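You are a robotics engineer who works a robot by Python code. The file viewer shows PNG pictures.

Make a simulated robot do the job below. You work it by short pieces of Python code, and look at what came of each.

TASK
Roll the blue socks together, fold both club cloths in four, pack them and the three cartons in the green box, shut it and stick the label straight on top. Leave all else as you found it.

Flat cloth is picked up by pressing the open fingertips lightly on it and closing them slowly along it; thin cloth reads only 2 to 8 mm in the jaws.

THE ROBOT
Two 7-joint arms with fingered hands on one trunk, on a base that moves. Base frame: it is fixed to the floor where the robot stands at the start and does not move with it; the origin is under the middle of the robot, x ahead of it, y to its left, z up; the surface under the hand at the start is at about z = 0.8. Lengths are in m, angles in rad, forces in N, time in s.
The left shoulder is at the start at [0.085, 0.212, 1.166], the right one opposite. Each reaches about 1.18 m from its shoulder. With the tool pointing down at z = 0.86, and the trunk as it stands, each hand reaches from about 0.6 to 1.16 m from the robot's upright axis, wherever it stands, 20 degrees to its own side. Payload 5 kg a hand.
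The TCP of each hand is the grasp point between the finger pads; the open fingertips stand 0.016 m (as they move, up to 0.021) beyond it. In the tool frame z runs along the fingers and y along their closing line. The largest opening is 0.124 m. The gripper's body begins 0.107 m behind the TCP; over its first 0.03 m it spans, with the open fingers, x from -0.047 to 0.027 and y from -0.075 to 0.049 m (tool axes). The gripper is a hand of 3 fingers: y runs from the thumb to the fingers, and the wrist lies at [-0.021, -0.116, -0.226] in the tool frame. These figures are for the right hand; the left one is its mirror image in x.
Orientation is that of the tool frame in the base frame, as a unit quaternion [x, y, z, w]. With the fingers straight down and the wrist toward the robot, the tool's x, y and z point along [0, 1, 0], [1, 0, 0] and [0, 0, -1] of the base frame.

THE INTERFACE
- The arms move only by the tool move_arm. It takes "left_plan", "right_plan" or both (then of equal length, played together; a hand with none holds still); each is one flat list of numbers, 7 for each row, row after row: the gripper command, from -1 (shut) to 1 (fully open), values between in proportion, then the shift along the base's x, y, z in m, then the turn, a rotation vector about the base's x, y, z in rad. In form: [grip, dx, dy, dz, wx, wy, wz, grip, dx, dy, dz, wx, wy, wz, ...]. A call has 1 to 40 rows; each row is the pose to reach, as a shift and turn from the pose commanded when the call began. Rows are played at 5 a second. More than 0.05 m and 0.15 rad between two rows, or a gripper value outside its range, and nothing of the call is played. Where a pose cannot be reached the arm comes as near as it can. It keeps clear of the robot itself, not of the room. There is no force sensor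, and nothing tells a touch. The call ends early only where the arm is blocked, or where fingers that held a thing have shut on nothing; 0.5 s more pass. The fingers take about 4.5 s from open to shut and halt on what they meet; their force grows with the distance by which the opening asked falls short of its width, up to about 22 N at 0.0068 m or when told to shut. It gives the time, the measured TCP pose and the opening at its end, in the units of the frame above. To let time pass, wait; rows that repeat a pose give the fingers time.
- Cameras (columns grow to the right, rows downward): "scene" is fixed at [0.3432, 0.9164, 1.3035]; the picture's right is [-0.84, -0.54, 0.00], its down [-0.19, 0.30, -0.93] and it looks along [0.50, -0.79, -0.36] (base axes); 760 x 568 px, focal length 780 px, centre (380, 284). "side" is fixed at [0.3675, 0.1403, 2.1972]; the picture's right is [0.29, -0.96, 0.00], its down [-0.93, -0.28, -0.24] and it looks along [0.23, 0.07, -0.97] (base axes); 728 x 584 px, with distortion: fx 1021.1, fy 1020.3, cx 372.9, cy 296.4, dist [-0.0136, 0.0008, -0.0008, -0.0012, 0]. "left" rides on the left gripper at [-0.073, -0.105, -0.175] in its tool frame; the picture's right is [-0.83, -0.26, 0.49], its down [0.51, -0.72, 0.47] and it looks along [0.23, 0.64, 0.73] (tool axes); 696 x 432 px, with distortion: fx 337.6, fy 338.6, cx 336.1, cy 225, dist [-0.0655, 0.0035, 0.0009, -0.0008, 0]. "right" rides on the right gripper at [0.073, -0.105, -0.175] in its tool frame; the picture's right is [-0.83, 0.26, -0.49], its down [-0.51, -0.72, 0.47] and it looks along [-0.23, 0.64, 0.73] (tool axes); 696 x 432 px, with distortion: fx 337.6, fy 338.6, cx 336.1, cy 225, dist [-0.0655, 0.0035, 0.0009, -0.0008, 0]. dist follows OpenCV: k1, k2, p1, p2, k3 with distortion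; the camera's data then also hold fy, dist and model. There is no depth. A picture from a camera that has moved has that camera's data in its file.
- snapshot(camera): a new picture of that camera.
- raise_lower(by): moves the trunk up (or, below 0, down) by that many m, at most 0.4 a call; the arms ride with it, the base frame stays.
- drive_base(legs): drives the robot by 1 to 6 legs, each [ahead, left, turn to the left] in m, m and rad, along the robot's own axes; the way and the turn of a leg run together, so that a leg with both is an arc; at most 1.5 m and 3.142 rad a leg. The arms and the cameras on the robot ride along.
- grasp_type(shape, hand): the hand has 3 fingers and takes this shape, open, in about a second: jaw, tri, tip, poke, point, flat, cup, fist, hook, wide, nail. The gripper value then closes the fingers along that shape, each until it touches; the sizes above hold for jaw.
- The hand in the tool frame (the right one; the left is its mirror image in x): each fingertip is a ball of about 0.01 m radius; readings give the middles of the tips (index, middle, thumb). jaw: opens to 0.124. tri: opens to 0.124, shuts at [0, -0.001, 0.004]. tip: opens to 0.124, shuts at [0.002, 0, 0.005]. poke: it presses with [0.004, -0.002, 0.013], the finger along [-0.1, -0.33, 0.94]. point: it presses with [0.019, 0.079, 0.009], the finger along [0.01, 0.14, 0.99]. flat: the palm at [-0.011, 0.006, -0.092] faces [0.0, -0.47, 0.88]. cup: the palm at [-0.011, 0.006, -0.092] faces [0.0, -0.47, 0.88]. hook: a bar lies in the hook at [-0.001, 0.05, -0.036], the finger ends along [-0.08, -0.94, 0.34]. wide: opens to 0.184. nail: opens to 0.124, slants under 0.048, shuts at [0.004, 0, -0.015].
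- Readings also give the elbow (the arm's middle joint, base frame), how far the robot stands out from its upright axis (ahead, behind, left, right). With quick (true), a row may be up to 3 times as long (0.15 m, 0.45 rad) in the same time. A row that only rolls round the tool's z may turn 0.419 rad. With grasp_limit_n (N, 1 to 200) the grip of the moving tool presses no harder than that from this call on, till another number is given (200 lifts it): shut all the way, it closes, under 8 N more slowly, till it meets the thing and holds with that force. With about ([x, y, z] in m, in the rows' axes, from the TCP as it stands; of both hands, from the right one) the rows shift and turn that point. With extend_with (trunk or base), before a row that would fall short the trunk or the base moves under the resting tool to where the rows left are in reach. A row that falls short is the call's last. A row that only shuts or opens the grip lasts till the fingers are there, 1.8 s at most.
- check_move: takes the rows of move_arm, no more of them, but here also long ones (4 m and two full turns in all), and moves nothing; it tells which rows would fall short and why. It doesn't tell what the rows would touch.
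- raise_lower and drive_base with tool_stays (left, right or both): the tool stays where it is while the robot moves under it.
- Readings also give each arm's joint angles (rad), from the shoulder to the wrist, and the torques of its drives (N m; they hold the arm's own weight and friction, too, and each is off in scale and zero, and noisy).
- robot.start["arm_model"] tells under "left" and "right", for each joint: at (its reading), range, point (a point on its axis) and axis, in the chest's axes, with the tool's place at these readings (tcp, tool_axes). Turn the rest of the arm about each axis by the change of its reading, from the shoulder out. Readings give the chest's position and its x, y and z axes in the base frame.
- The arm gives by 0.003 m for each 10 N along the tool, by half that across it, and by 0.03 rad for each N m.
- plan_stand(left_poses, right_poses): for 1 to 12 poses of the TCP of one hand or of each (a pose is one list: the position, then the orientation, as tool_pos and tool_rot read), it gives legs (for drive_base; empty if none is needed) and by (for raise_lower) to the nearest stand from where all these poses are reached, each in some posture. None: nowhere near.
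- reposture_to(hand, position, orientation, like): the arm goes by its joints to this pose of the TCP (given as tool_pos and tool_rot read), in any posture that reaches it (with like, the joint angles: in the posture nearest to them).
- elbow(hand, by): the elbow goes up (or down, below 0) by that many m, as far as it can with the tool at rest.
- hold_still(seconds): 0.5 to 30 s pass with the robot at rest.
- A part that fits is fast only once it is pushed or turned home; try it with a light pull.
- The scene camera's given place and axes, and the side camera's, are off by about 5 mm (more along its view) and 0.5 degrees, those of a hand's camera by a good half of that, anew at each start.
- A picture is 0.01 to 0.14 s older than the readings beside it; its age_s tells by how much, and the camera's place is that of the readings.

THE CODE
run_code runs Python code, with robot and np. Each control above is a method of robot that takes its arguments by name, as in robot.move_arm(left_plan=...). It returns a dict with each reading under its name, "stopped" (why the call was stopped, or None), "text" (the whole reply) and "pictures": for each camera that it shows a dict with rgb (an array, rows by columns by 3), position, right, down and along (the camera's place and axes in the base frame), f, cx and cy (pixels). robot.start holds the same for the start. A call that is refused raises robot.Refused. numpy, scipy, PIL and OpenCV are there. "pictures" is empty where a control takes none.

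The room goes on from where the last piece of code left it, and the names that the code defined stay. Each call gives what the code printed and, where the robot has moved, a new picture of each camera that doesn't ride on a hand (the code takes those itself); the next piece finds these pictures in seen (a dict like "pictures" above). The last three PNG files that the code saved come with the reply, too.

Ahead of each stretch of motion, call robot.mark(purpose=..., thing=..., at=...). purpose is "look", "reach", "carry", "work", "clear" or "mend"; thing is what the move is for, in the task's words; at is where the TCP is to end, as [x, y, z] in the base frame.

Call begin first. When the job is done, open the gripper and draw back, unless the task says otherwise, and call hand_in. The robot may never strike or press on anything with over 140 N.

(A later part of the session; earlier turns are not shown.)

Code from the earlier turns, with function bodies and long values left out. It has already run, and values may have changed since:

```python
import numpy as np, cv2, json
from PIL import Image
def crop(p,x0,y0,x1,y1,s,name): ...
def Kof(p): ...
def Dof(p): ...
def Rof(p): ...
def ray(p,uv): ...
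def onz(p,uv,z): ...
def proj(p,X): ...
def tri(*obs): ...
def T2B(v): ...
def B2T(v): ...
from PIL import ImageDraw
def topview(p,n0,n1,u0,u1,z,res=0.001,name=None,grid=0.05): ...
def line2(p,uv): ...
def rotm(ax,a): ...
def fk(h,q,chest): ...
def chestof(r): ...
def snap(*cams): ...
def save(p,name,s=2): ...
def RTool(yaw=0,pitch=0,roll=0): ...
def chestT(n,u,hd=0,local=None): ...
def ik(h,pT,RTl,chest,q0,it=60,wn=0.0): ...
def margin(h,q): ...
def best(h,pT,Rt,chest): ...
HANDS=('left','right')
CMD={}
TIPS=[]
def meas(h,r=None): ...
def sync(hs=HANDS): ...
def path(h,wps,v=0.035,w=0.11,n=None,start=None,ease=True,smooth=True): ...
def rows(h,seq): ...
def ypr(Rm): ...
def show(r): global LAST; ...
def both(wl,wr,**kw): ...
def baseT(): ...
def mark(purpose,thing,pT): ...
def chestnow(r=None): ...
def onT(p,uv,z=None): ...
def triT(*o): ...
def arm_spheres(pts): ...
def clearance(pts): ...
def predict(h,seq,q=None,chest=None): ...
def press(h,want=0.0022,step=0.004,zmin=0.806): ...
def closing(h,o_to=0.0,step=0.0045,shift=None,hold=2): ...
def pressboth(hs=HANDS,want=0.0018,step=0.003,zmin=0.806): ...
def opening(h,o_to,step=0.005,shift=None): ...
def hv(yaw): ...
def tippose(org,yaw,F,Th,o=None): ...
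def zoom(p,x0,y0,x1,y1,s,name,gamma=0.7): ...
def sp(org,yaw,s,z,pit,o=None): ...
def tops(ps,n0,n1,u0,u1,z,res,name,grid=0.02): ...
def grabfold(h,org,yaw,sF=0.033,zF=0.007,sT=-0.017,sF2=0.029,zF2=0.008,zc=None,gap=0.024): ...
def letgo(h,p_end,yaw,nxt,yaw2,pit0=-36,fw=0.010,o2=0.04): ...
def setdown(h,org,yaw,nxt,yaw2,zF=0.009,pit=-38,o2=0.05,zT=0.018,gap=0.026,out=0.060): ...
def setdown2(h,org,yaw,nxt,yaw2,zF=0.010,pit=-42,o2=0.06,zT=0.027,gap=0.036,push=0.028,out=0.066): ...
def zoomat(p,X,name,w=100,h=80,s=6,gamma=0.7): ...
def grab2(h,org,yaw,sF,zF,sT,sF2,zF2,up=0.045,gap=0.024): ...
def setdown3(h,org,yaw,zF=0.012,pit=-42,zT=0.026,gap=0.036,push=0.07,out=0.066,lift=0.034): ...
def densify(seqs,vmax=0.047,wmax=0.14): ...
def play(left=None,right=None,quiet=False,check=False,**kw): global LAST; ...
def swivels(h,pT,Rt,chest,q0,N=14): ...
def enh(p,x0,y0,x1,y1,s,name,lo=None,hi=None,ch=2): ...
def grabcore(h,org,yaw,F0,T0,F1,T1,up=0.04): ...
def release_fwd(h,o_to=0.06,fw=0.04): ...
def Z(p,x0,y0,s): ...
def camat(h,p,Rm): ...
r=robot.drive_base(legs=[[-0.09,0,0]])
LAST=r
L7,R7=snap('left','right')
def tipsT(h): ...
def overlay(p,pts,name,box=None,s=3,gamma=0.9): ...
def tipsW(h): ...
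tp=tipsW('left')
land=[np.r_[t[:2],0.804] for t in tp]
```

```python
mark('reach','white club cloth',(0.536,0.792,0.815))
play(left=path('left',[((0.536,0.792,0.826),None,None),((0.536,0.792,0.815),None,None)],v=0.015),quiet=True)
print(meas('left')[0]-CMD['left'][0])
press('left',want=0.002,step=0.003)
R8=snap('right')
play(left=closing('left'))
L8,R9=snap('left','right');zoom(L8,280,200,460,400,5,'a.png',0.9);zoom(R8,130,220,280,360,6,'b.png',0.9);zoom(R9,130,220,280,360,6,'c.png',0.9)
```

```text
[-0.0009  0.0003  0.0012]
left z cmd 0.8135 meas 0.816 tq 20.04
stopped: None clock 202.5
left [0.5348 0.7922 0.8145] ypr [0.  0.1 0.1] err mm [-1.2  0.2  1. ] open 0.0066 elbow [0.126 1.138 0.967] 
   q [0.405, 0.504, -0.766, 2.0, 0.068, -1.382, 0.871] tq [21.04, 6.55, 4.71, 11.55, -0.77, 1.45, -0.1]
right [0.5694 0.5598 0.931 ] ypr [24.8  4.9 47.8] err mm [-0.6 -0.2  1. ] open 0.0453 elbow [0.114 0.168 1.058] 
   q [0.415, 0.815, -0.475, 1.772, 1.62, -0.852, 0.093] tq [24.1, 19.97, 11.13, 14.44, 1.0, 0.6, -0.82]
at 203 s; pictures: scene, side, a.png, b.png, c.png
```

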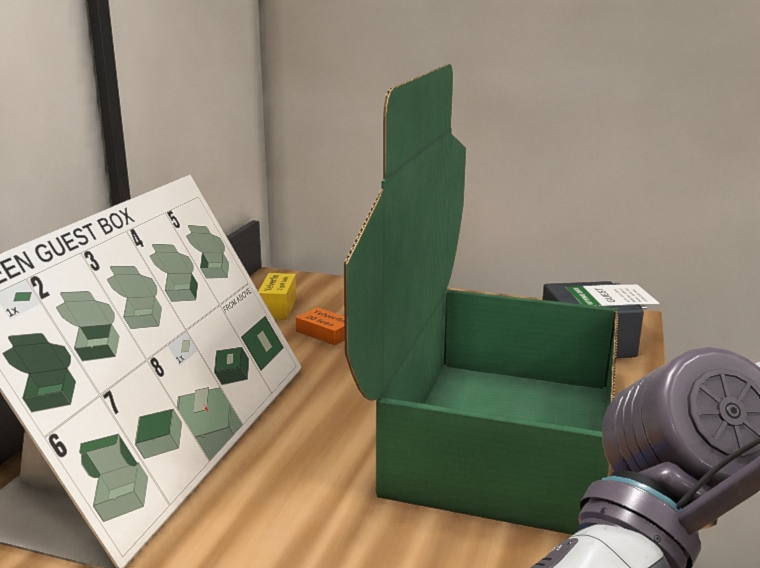

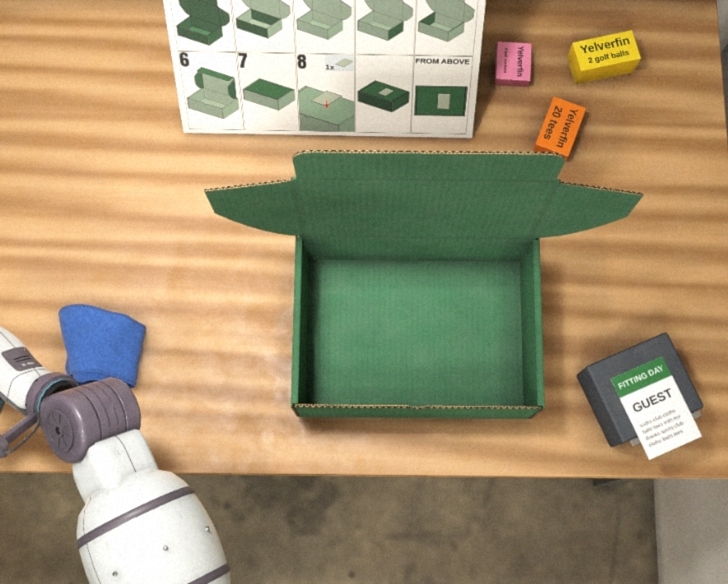

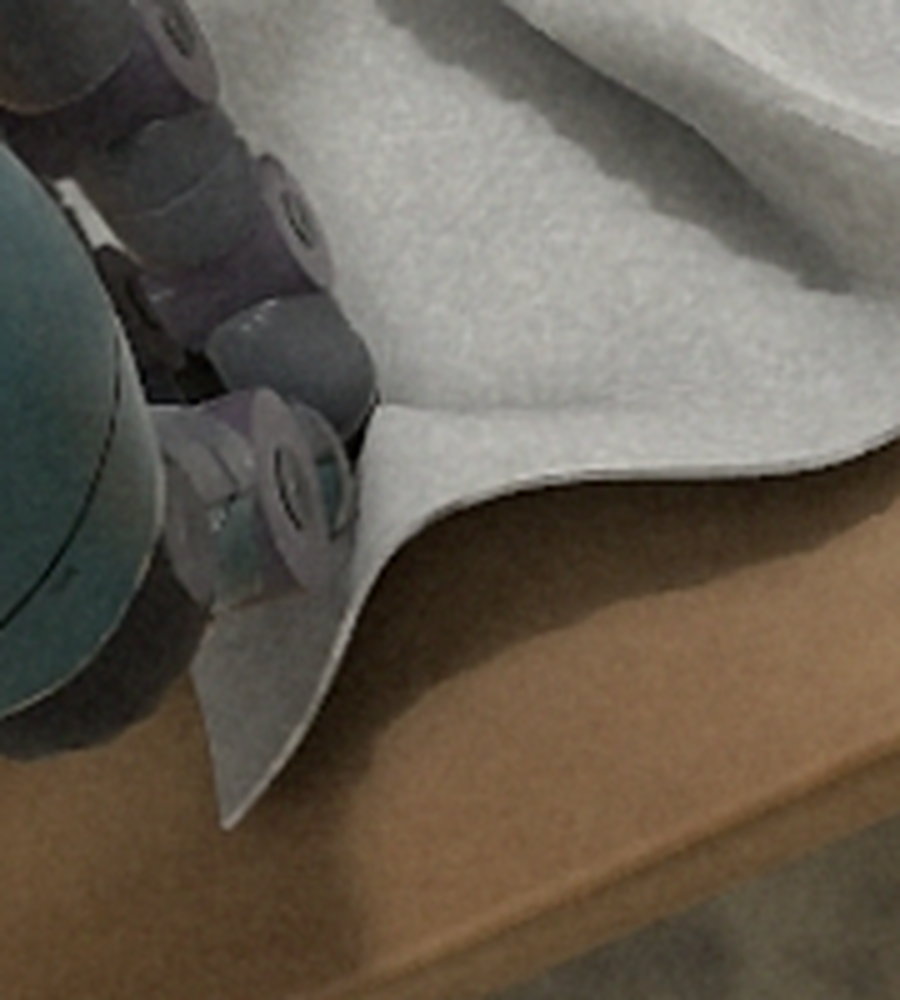

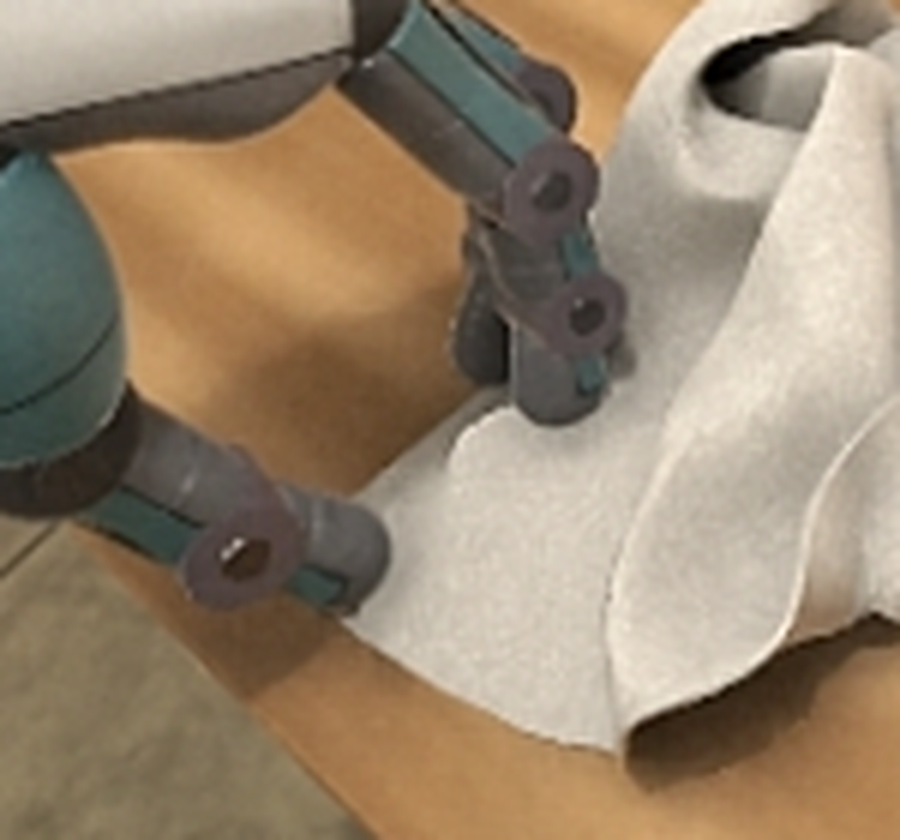

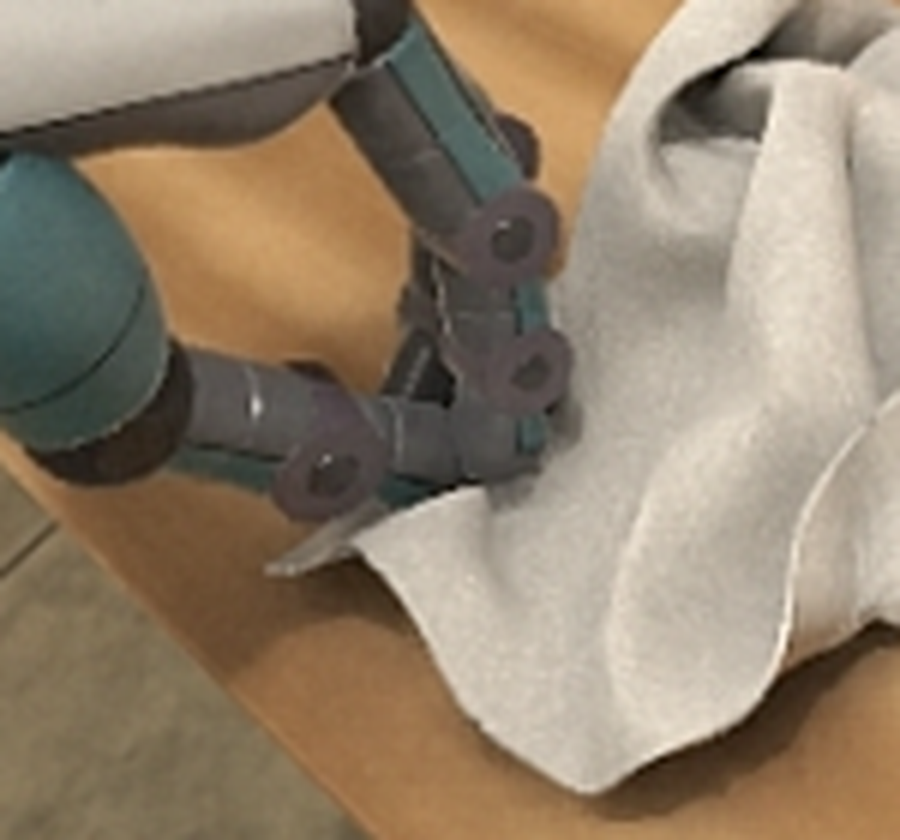

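```python
mark('work','white club cloth',(0.60,0.85,1.0))
play(left=path('left',[((0.54,0.797,0.85),None,None),((0.59,0.85,0.99),RTool(0,10,0),None)],v=0.025))
L9,R10=snap('left','right');save(L9,'a.png',2);save(R10,'b.png',2)
```

```text
STOP clock: 204.3
left_tool_pos: [0.3089, 0.9434, 0.93]
left_tool_rot: [0.599, 0.799, 0.038, 0.028]
left_opening: 0.0
left_shape: jaw
left_fingertips: [[-0.0091, 0.0071, 0.0045], [0.0149, 0.0034, 0.0026], [0.0006, -0.0048, 0.0019]]
left_joint angles: [0.492, 0.555, -0.686, 2.154, 0.138, -1.501, 0.833]
left_joint torques: [23.43, 8.12, 5.43, 10.98, -1.18, 1.79, -0.07]
left_elbow: [-0.1732, 1.1591, 0.991]
right_tool_pos: [0.3904, 0.6966, 0.9309]
right_tool_rot: [0.394, 0.824, 0.204, -0.353]
right_opening: 0.0453
right_shape: jaw
right_fingertips: [[0.0075, 0.0319, 0.0055], [-0.0169, 0.0313, 0.0038], [-0.0001, -0.033, 0.0031]]
right_joint angles: [0.417, 0.817, -0.473, 1.775, 1.62, -0.852, 0.094]
right_joint torques: [24.01, 20.3, 11.26, 13.88, 0.86, 0.56, -0.74]
right_elbow: [0.063, 0.1929, 1.057]
left joints allow a turn about the tool's z of: [4.363, -1.571]
trunk travel left (down, up): [-0.559, 0.005]
robot x, y, heading: [-0.221, 0.6781, 0.285]
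stands out: [0.68, 0.26, 0.54, 0.64]
chest position: [-0.2296, 0.6794, 1.3776]
chest axes: [[0.95, 0.2795, -0.1392], [-0.2823, 0.9593, -0.0001], [0.1335, 0.0393, 0.9903]]
stopped in row 7 (left hand): the held thing left the tool; the commanded pose is now the measured one
stopped: stopped in row 7 (left hand): the held thing left the tool; the commanded pose is now the measured one clock 204.3
left [0.5602 0.8195 0.93  ] ypr [0.1 5.4 0. ] err mm [-29.8 -30.5 -60. ] open 0.0 elbow [0.158 1.161 0.991] 
   q [0.492, 0.555, -0.686, 2.154, 0.138, -1.501, 0.833] tq [23.43, 8.12, 5.43, 10.98, -1.18, 1.79, -0.07]
right [0.5695 0.5598 0.9309] ypr [24.9  5.  47.9] err mm [-0.5 -0.2  0.9] open 0.0453 elbow [0.114 0.168 1.057] 
   q [0.417, 0.817, -0.473, 1.775, 1.62, -0.852, 0.094] tq [24.01, 20.3, 11.26, 13.88, 0.86, 0.56, -0.74]
at 204 s; pictures: scene, side, a.png, b.png
```

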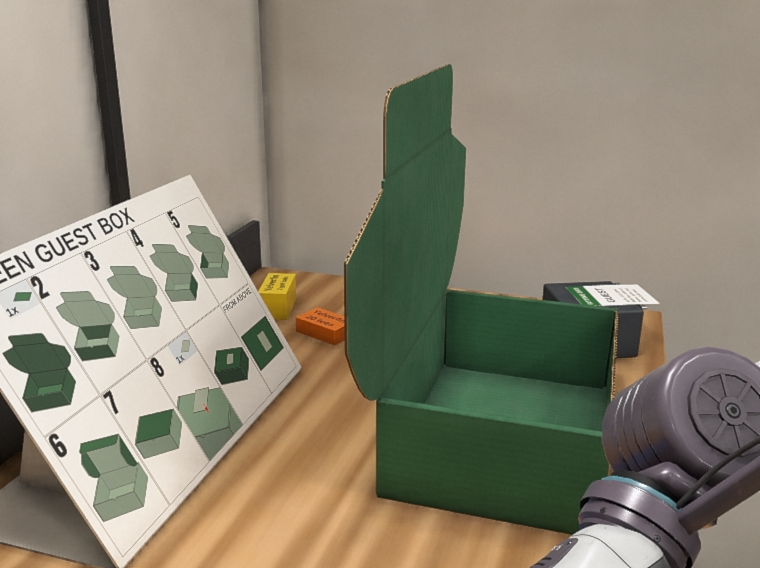

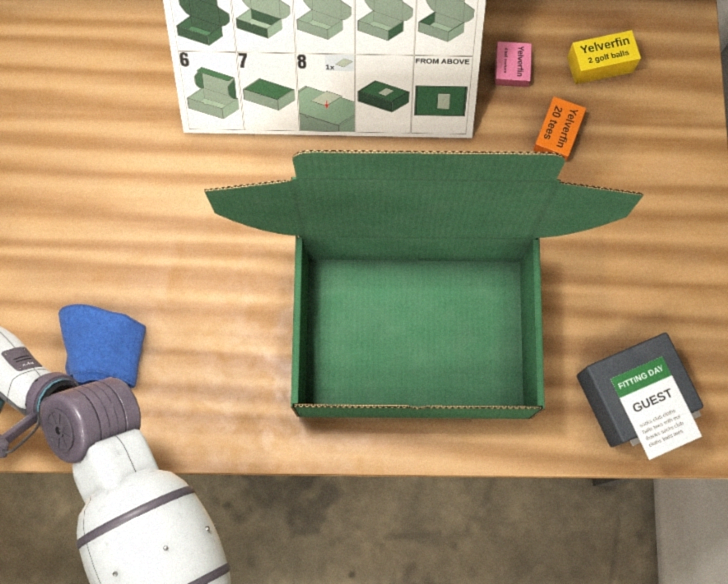

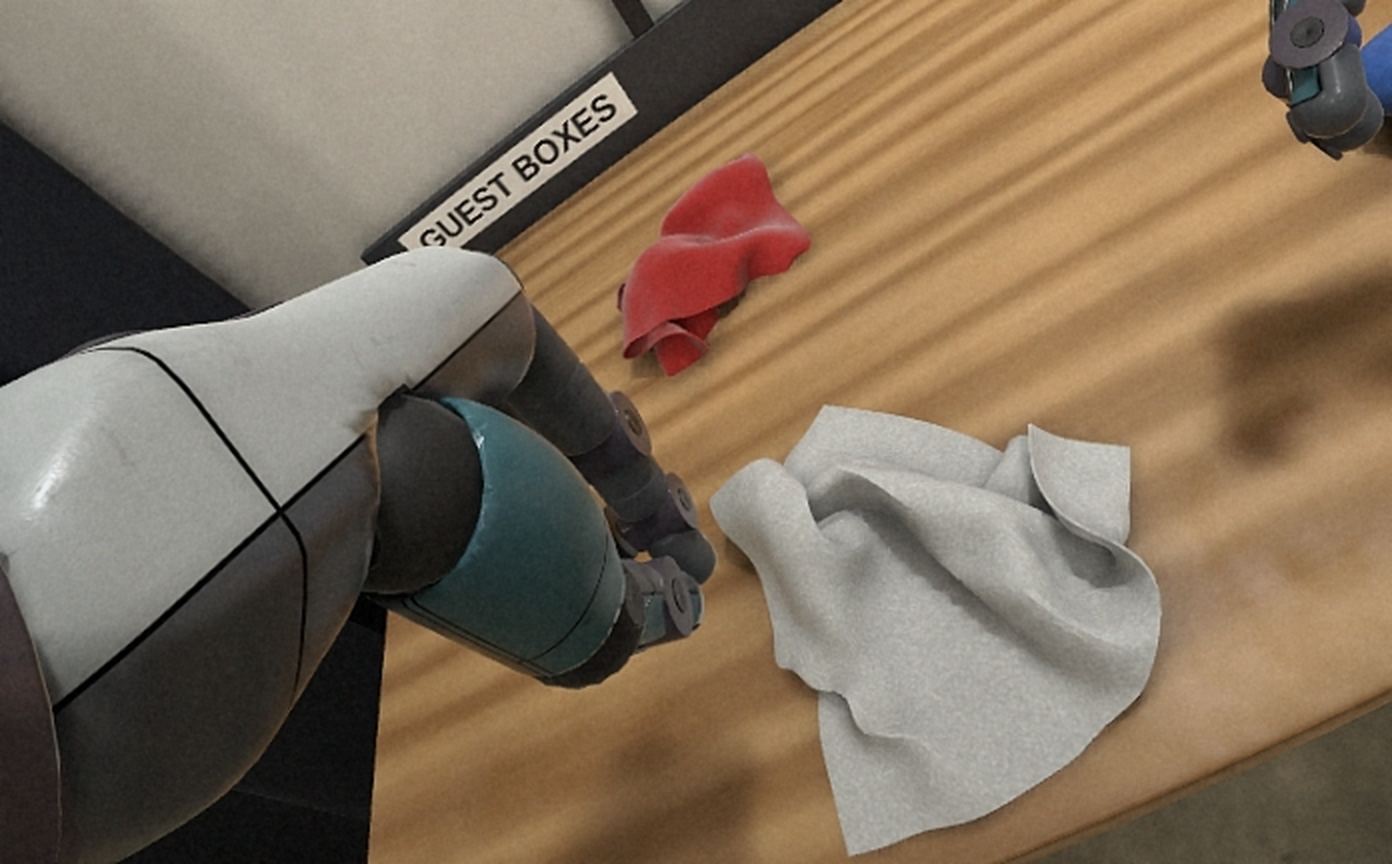

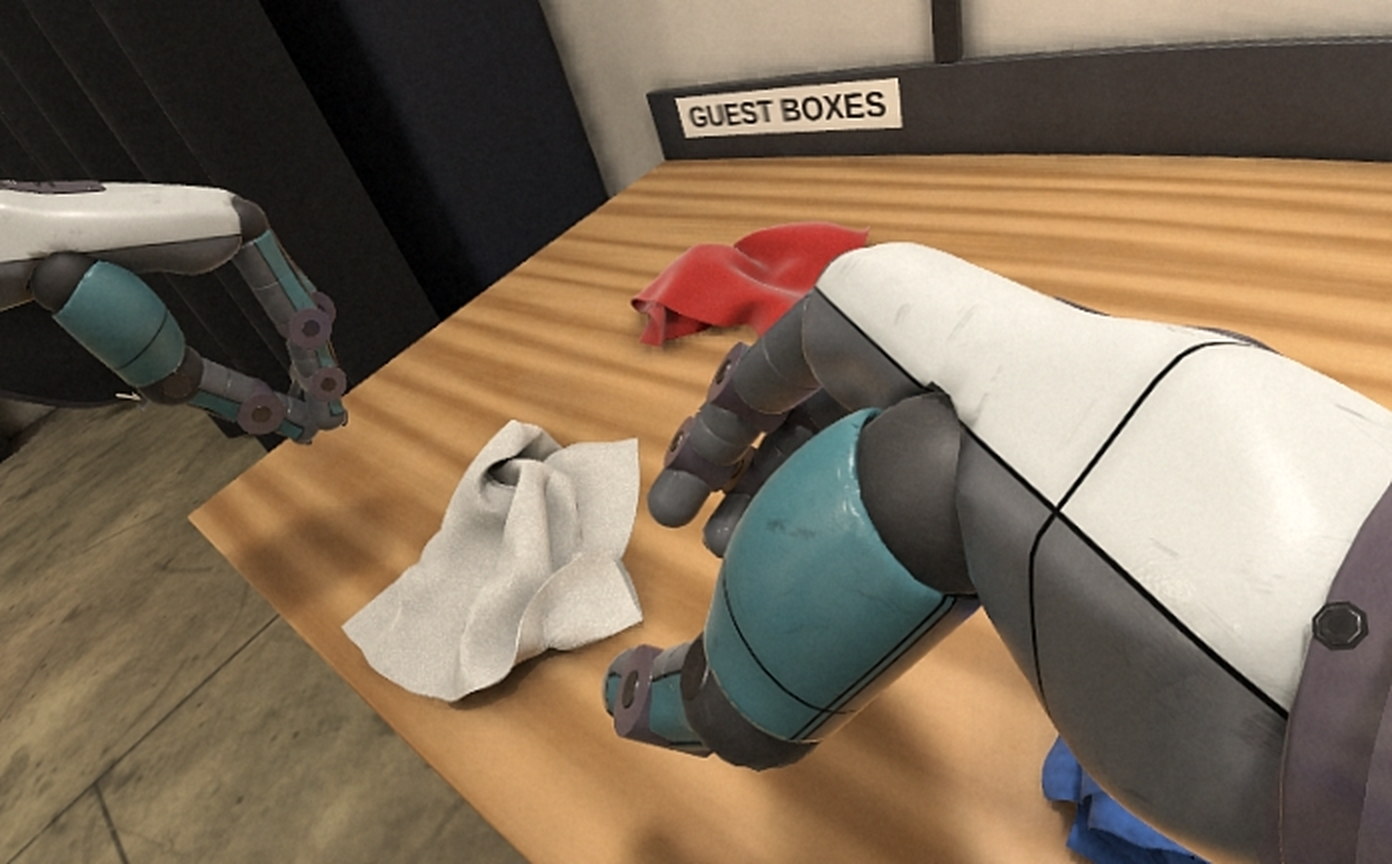

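```python
sync(['left']);CMD['left'][2]=0.0
zoom(L9,340,190,600,432,4,'a.png',1.2);zoom(R10,160,195,340,360,6,'b.png',1.3)
tops([L9,R10],0.46,0.76,0.62,0.88,0.806,0.0005,'c.png')
```

```text
at 204 s; pictures: b.png, _t.png, c.png
```

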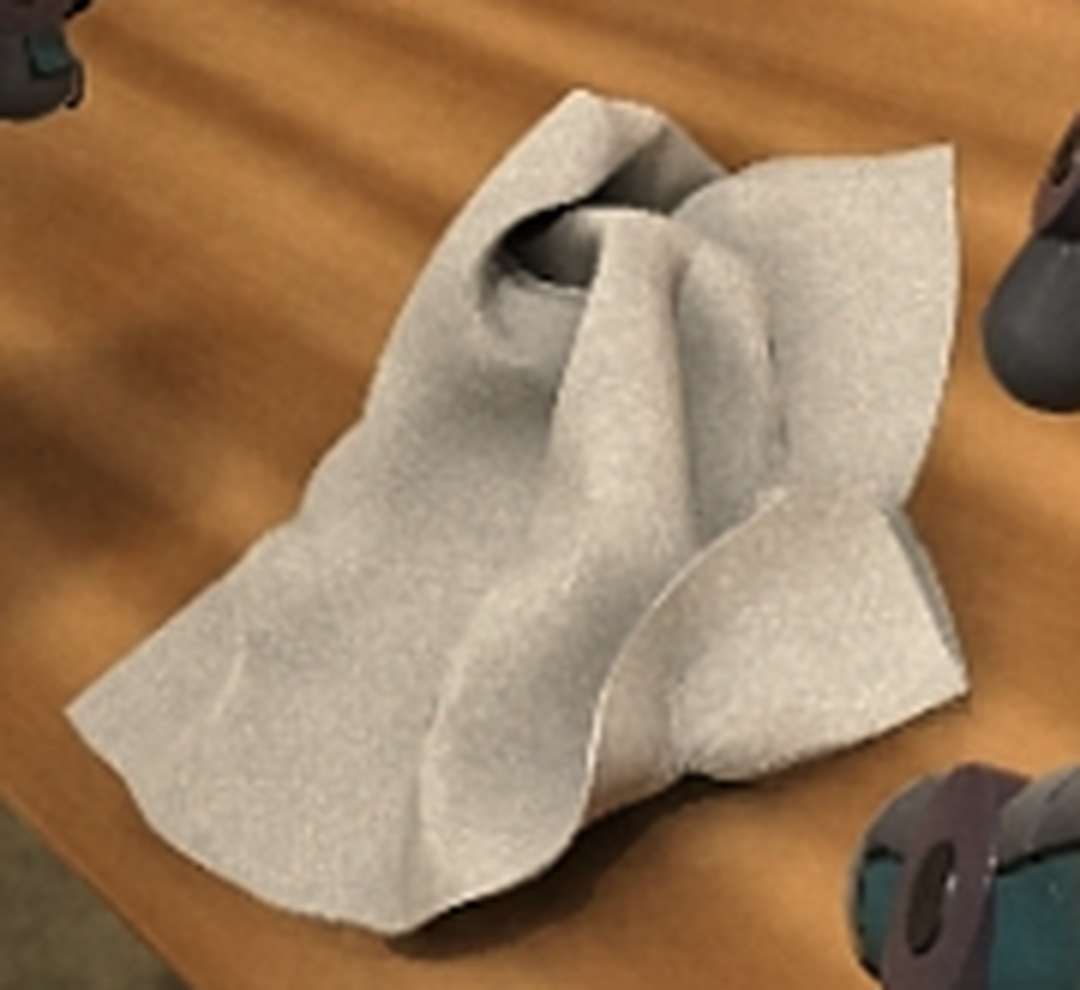

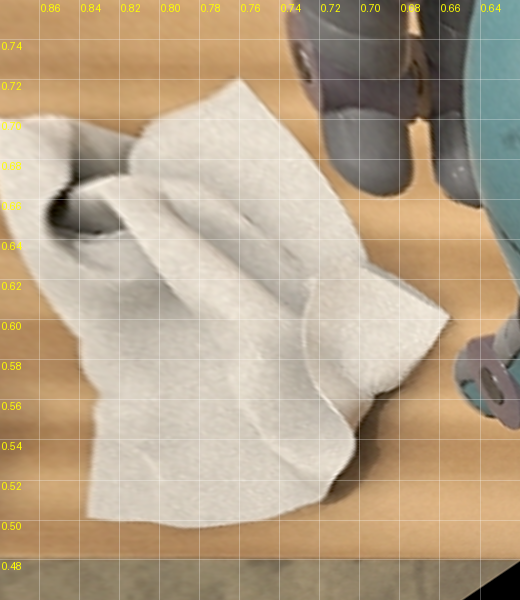

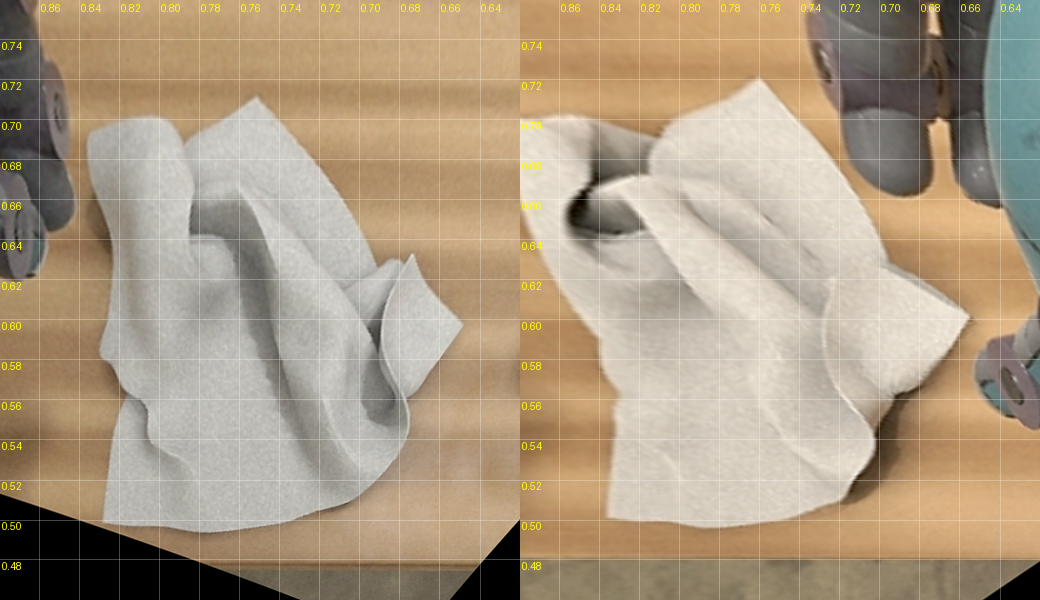

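```python
for h in HANDS:
    T_=[(o,np.array(t)[:,2]) for hh,s,o,t in TIPS if hh==h and s=='jaw']
    for lo,hi in((0.0,0.012),(0.012,0.04),(0.04,0.06),(0.06,0.13)):
        v=[z for o,z in T_ if lo<=o<hi]
        if v: print(h,lo,hi,len(v),np.round(np.median(v,0),4))
mark('mend','white club cloth',(0.532,0.794,0.815))
Rm=RTool(-45,3,0)
play(left=path('left',[((0.535,0.797,0.85),Rm,0.042),((0.532,0.794,0.83),None,None),((0.532,0.794,0.8135),None,None)],v=0.02),quiet=True)
print(meas('left')[0]-CMD['left'][0],LAST['left_opening'],LAST['left_fingertips'])
press('left',want=0.0035,step=0.003)
print(LAST['left_fingertips'])
L10,R11=snap('left','right');zoom(L10,280,200,460,400,5,'a.png',0.9);zoom(R11,130,220,280,360,6,'b.png',0.9)
```

```text
left 0.0 0.012 5 [0.0047 0.0027 0.0015]
left 0.012 0.04 1 [0.0044 0.0054 0.0028]
left 0.04 0.06 39 [0.0044 0.0057 0.0037]
right 0.0 0.012 18 [0.0049 0.0041 0.0032]
right 0.012 0.04 10 [0.0042 0.0039 0.0024]
right 0.04 0.06 10 [0.0051 0.0048 0.0036]
right 0.06 0.13 7 [0.0047 0.0049 0.0043]
[0.0003 0.0004 0.0021] 0.0429 [[-0.0082, 0.0296, 0.0046], [0.0143, 0.0304, 0.0052], [0.0006, -0.0319, 0.0027]]
left z cmd 0.8115 meas 0.816 tq 19.69
[[-0.0082, 0.0296, 0.0046], [0.0143, 0.0304, 0.0052], [0.0004, -0.0319, 0.0044]]
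at 208 s; pictures: scene, side, a.png, b.png
```

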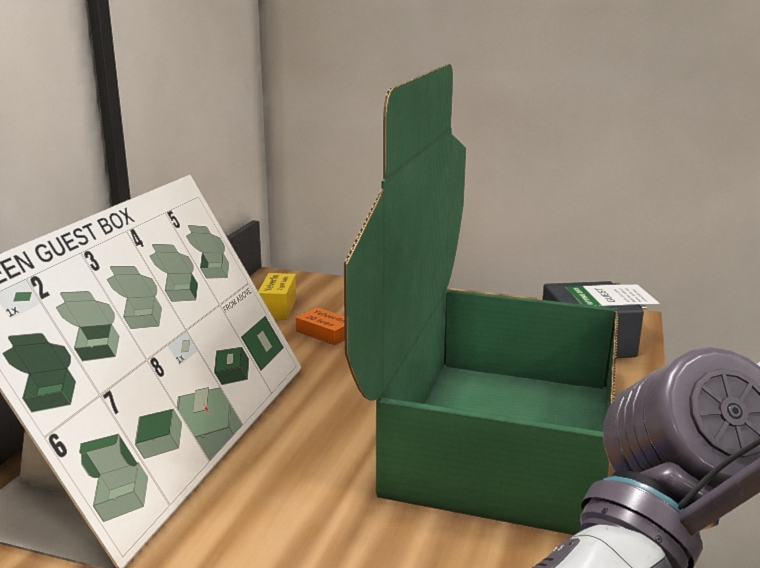

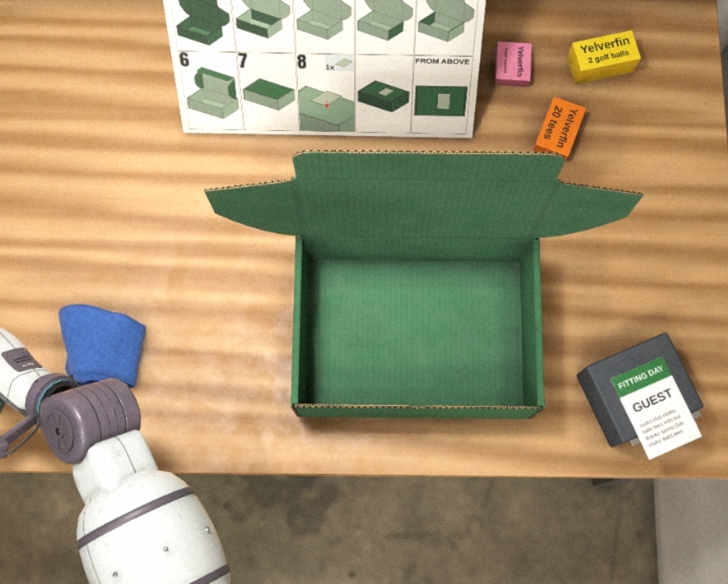

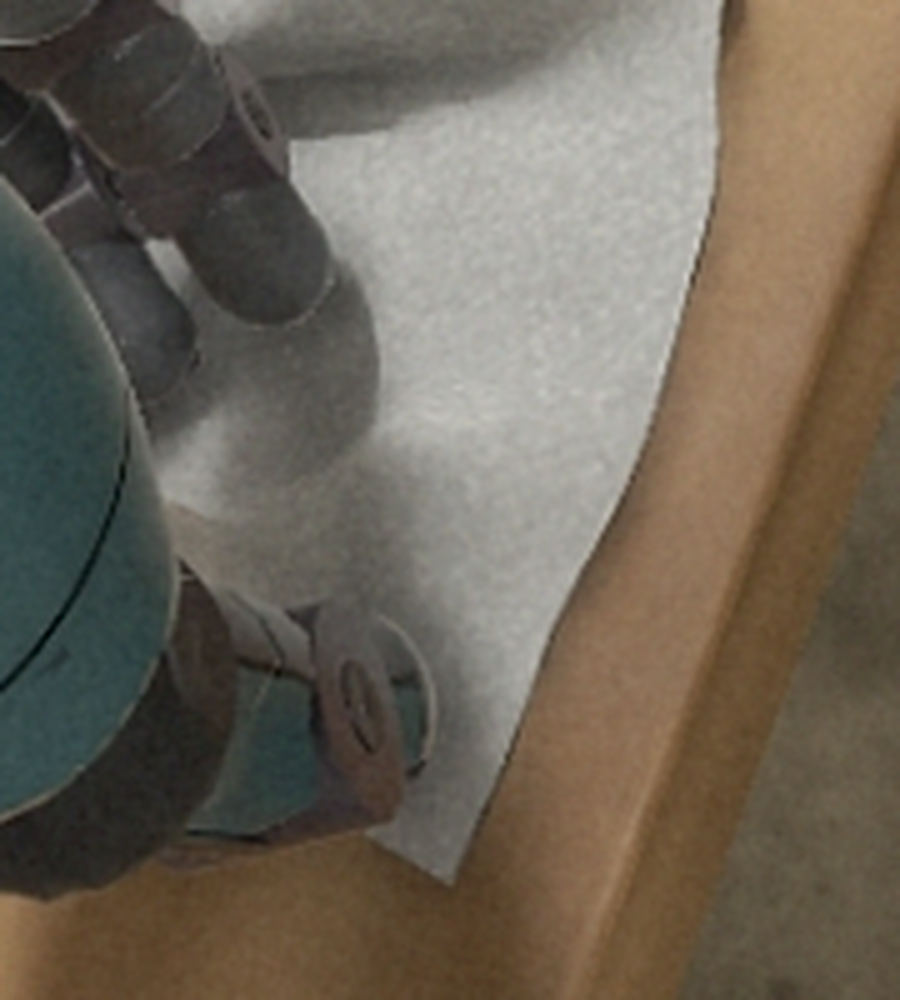

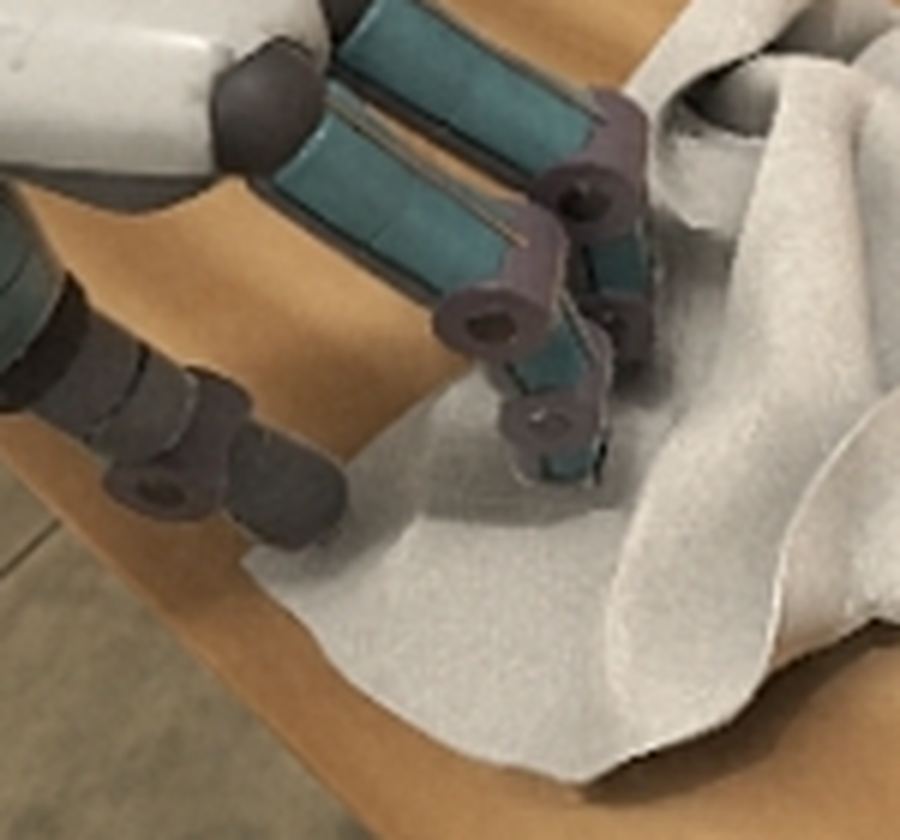

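```python
print(ypr(meas('left')[1]))
def pinchseq(h,yaw,roll=0,step=0.004,p0=1.4,p1=3.0,dz=0.0,shift=None):
    p,Rm,o=CMD[h];o0=o;seq=[(p,RTool(yaw,p0,roll),o)] if abs(ypr(Rm)[1]-p0)>0.5 else []
    sh=np.zeros(3) if shift is None else np.array(shift,float)
    while o-step>0.011:
        o-=step;f=(o0-o)/(o0-0.005)
        seq.append((p+sh*f+[0,0,dz*f],RTool(yaw,p0+(p1-p0)*f,roll),o))
    return seq+[(p+sh+[0,0,dz],RTool(yaw,p1,roll),0.0)]*2
play(left=pinchseq('left',-45))
print(LAST['left_fingertips'])
L10,R11=snap('left','right');zoom(L10,280,200,460,400,5,'a.png',0.9);zoom(R11,130,220,280,360,6,'b.png',0.9)
```

```text
[-44.9   2.7   0. ]
stopped: None clock 210.1
left [0.5325 0.7941 0.813 ] ypr [-45.    3.1   0.1] err mm [0.5 0.1 1.5] open 0.0096 elbow [0.155 1.224 1.036] 
   q [0.538, 0.721, -0.866, 1.936, 0.686, -0.923, 0.115] tq [22.43, 9.81, 6.64, 8.57, 0.2, 1.52, -0.17]
right [0.5694 0.5597 0.931 ] ypr [24.8  4.9 47.8] err mm [-0.6 -0.3  1. ] open 0.0453 elbow [0.114 0.168 1.057] 
   q [0.417, 0.817, -0.473, 1.775, 1.618, -0.852, 0.094] tq [23.87, 20.05, 11.63, 13.89, 0.99, 0.57, -0.79]
[[-0.0093, 0.0132, 0.0035], [0.0162, 0.0121, 0.0025], [-0.0014, -0.0045, -0.0001]]
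at 210 s; pictures: scene, side, a.png, b.png
```

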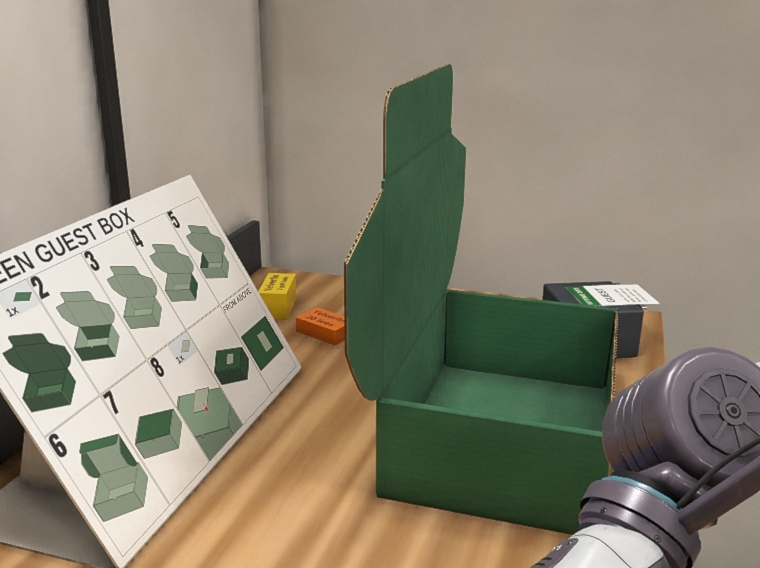

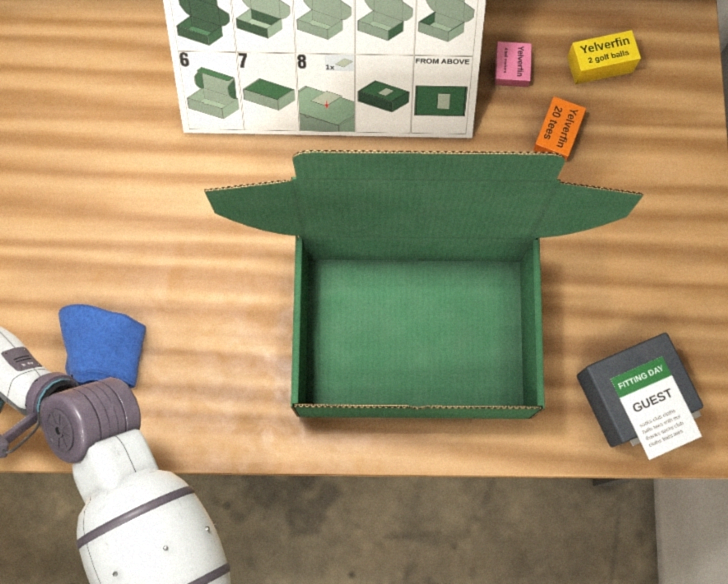

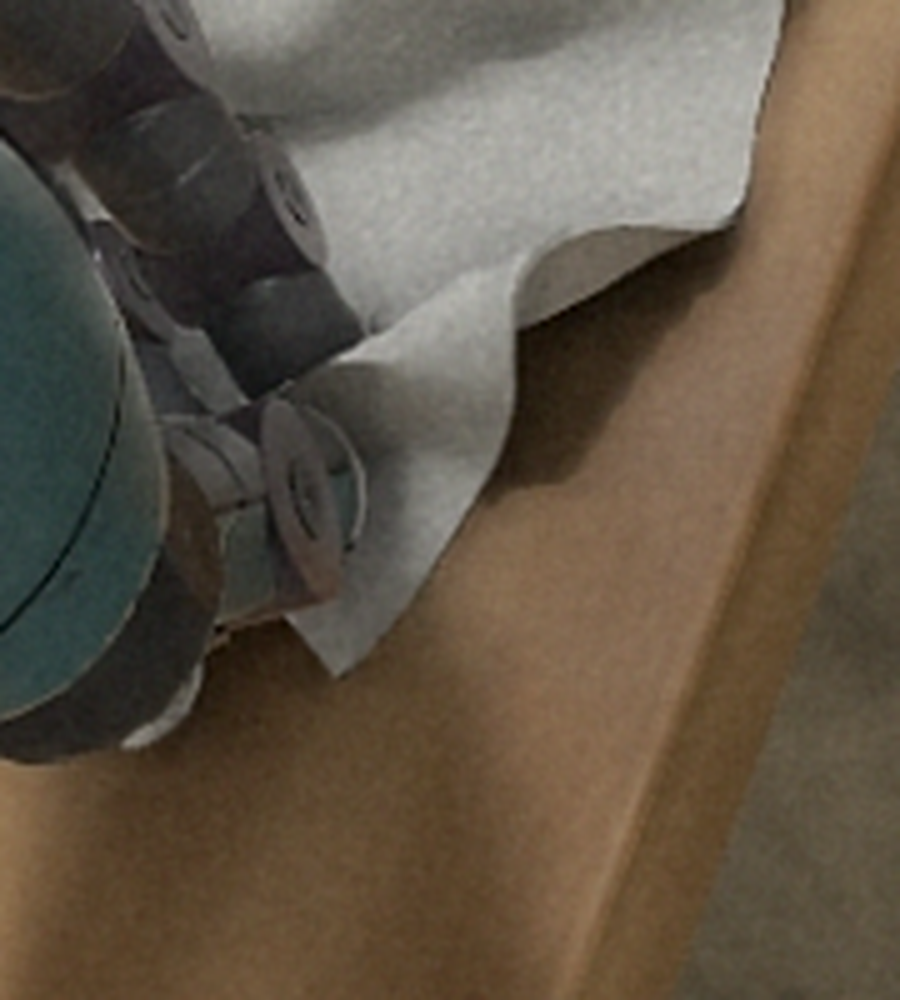

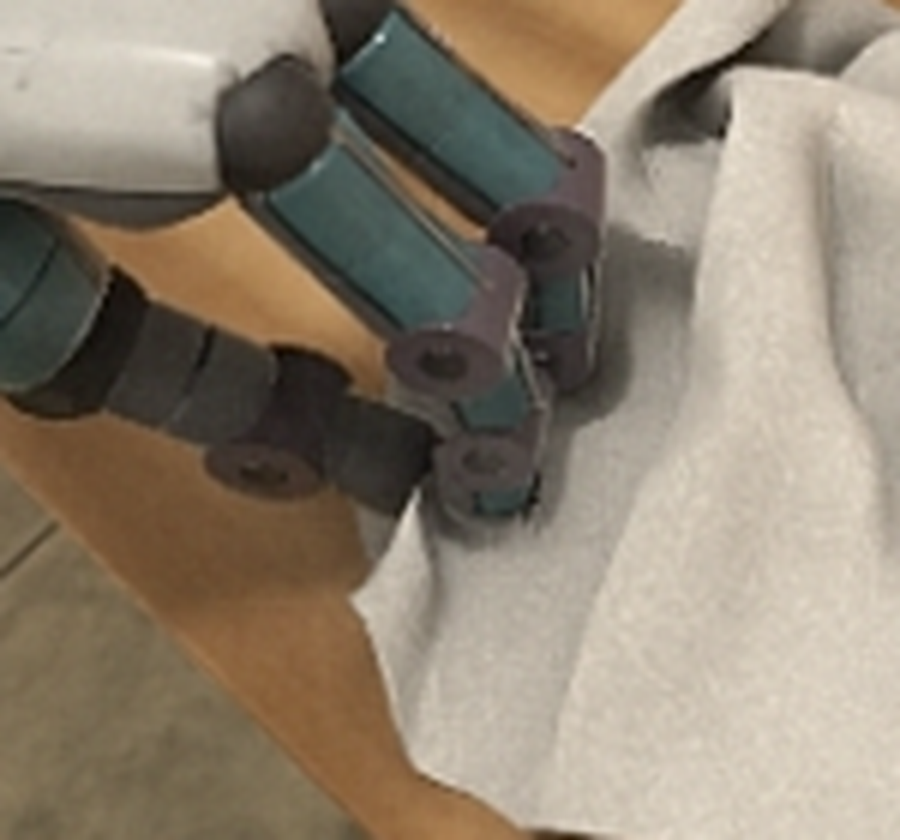

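```python
mark('work','white club cloth',(0.59,0.86,1.0))
r=play(left=path('left',[((0.535,0.797,0.85),None,None),((0.585,0.86,0.99),RTool(-45,12,0),None)],v=0.025))
L11,R12=snap('left','right');save(L11,'a.png',2);save(R12,'b.png',2)
```

```text
stopped: None clock 212.6
left [0.585  0.8608 0.99  ] ypr [-45.   12.1  -0.2] err mm [ 0.   0.8 -0. ] open 0.006 elbow [0.168 1.289 1.113] 
   q [0.656, 0.895, -0.693, 2.058, 0.997, -0.923, 0.047] tq [25.33, 13.64, 9.13, 7.4, 0.24, 2.47, -0.12]
right [0.5693 0.5597 0.9307] ypr [24.8  4.8 47.9] err mm [-0.7 -0.3  0.7] open 0.0453 elbow [0.114 0.168 1.057] 
   q [0.417, 0.817, -0.473, 1.775, 1.62, -0.85, 0.094] tq [24.8, 21.21, 11.32, 14.43, 0.89, 0.6, -0.75]
at 213 s; pictures: scene, side, a.png, b.png
```

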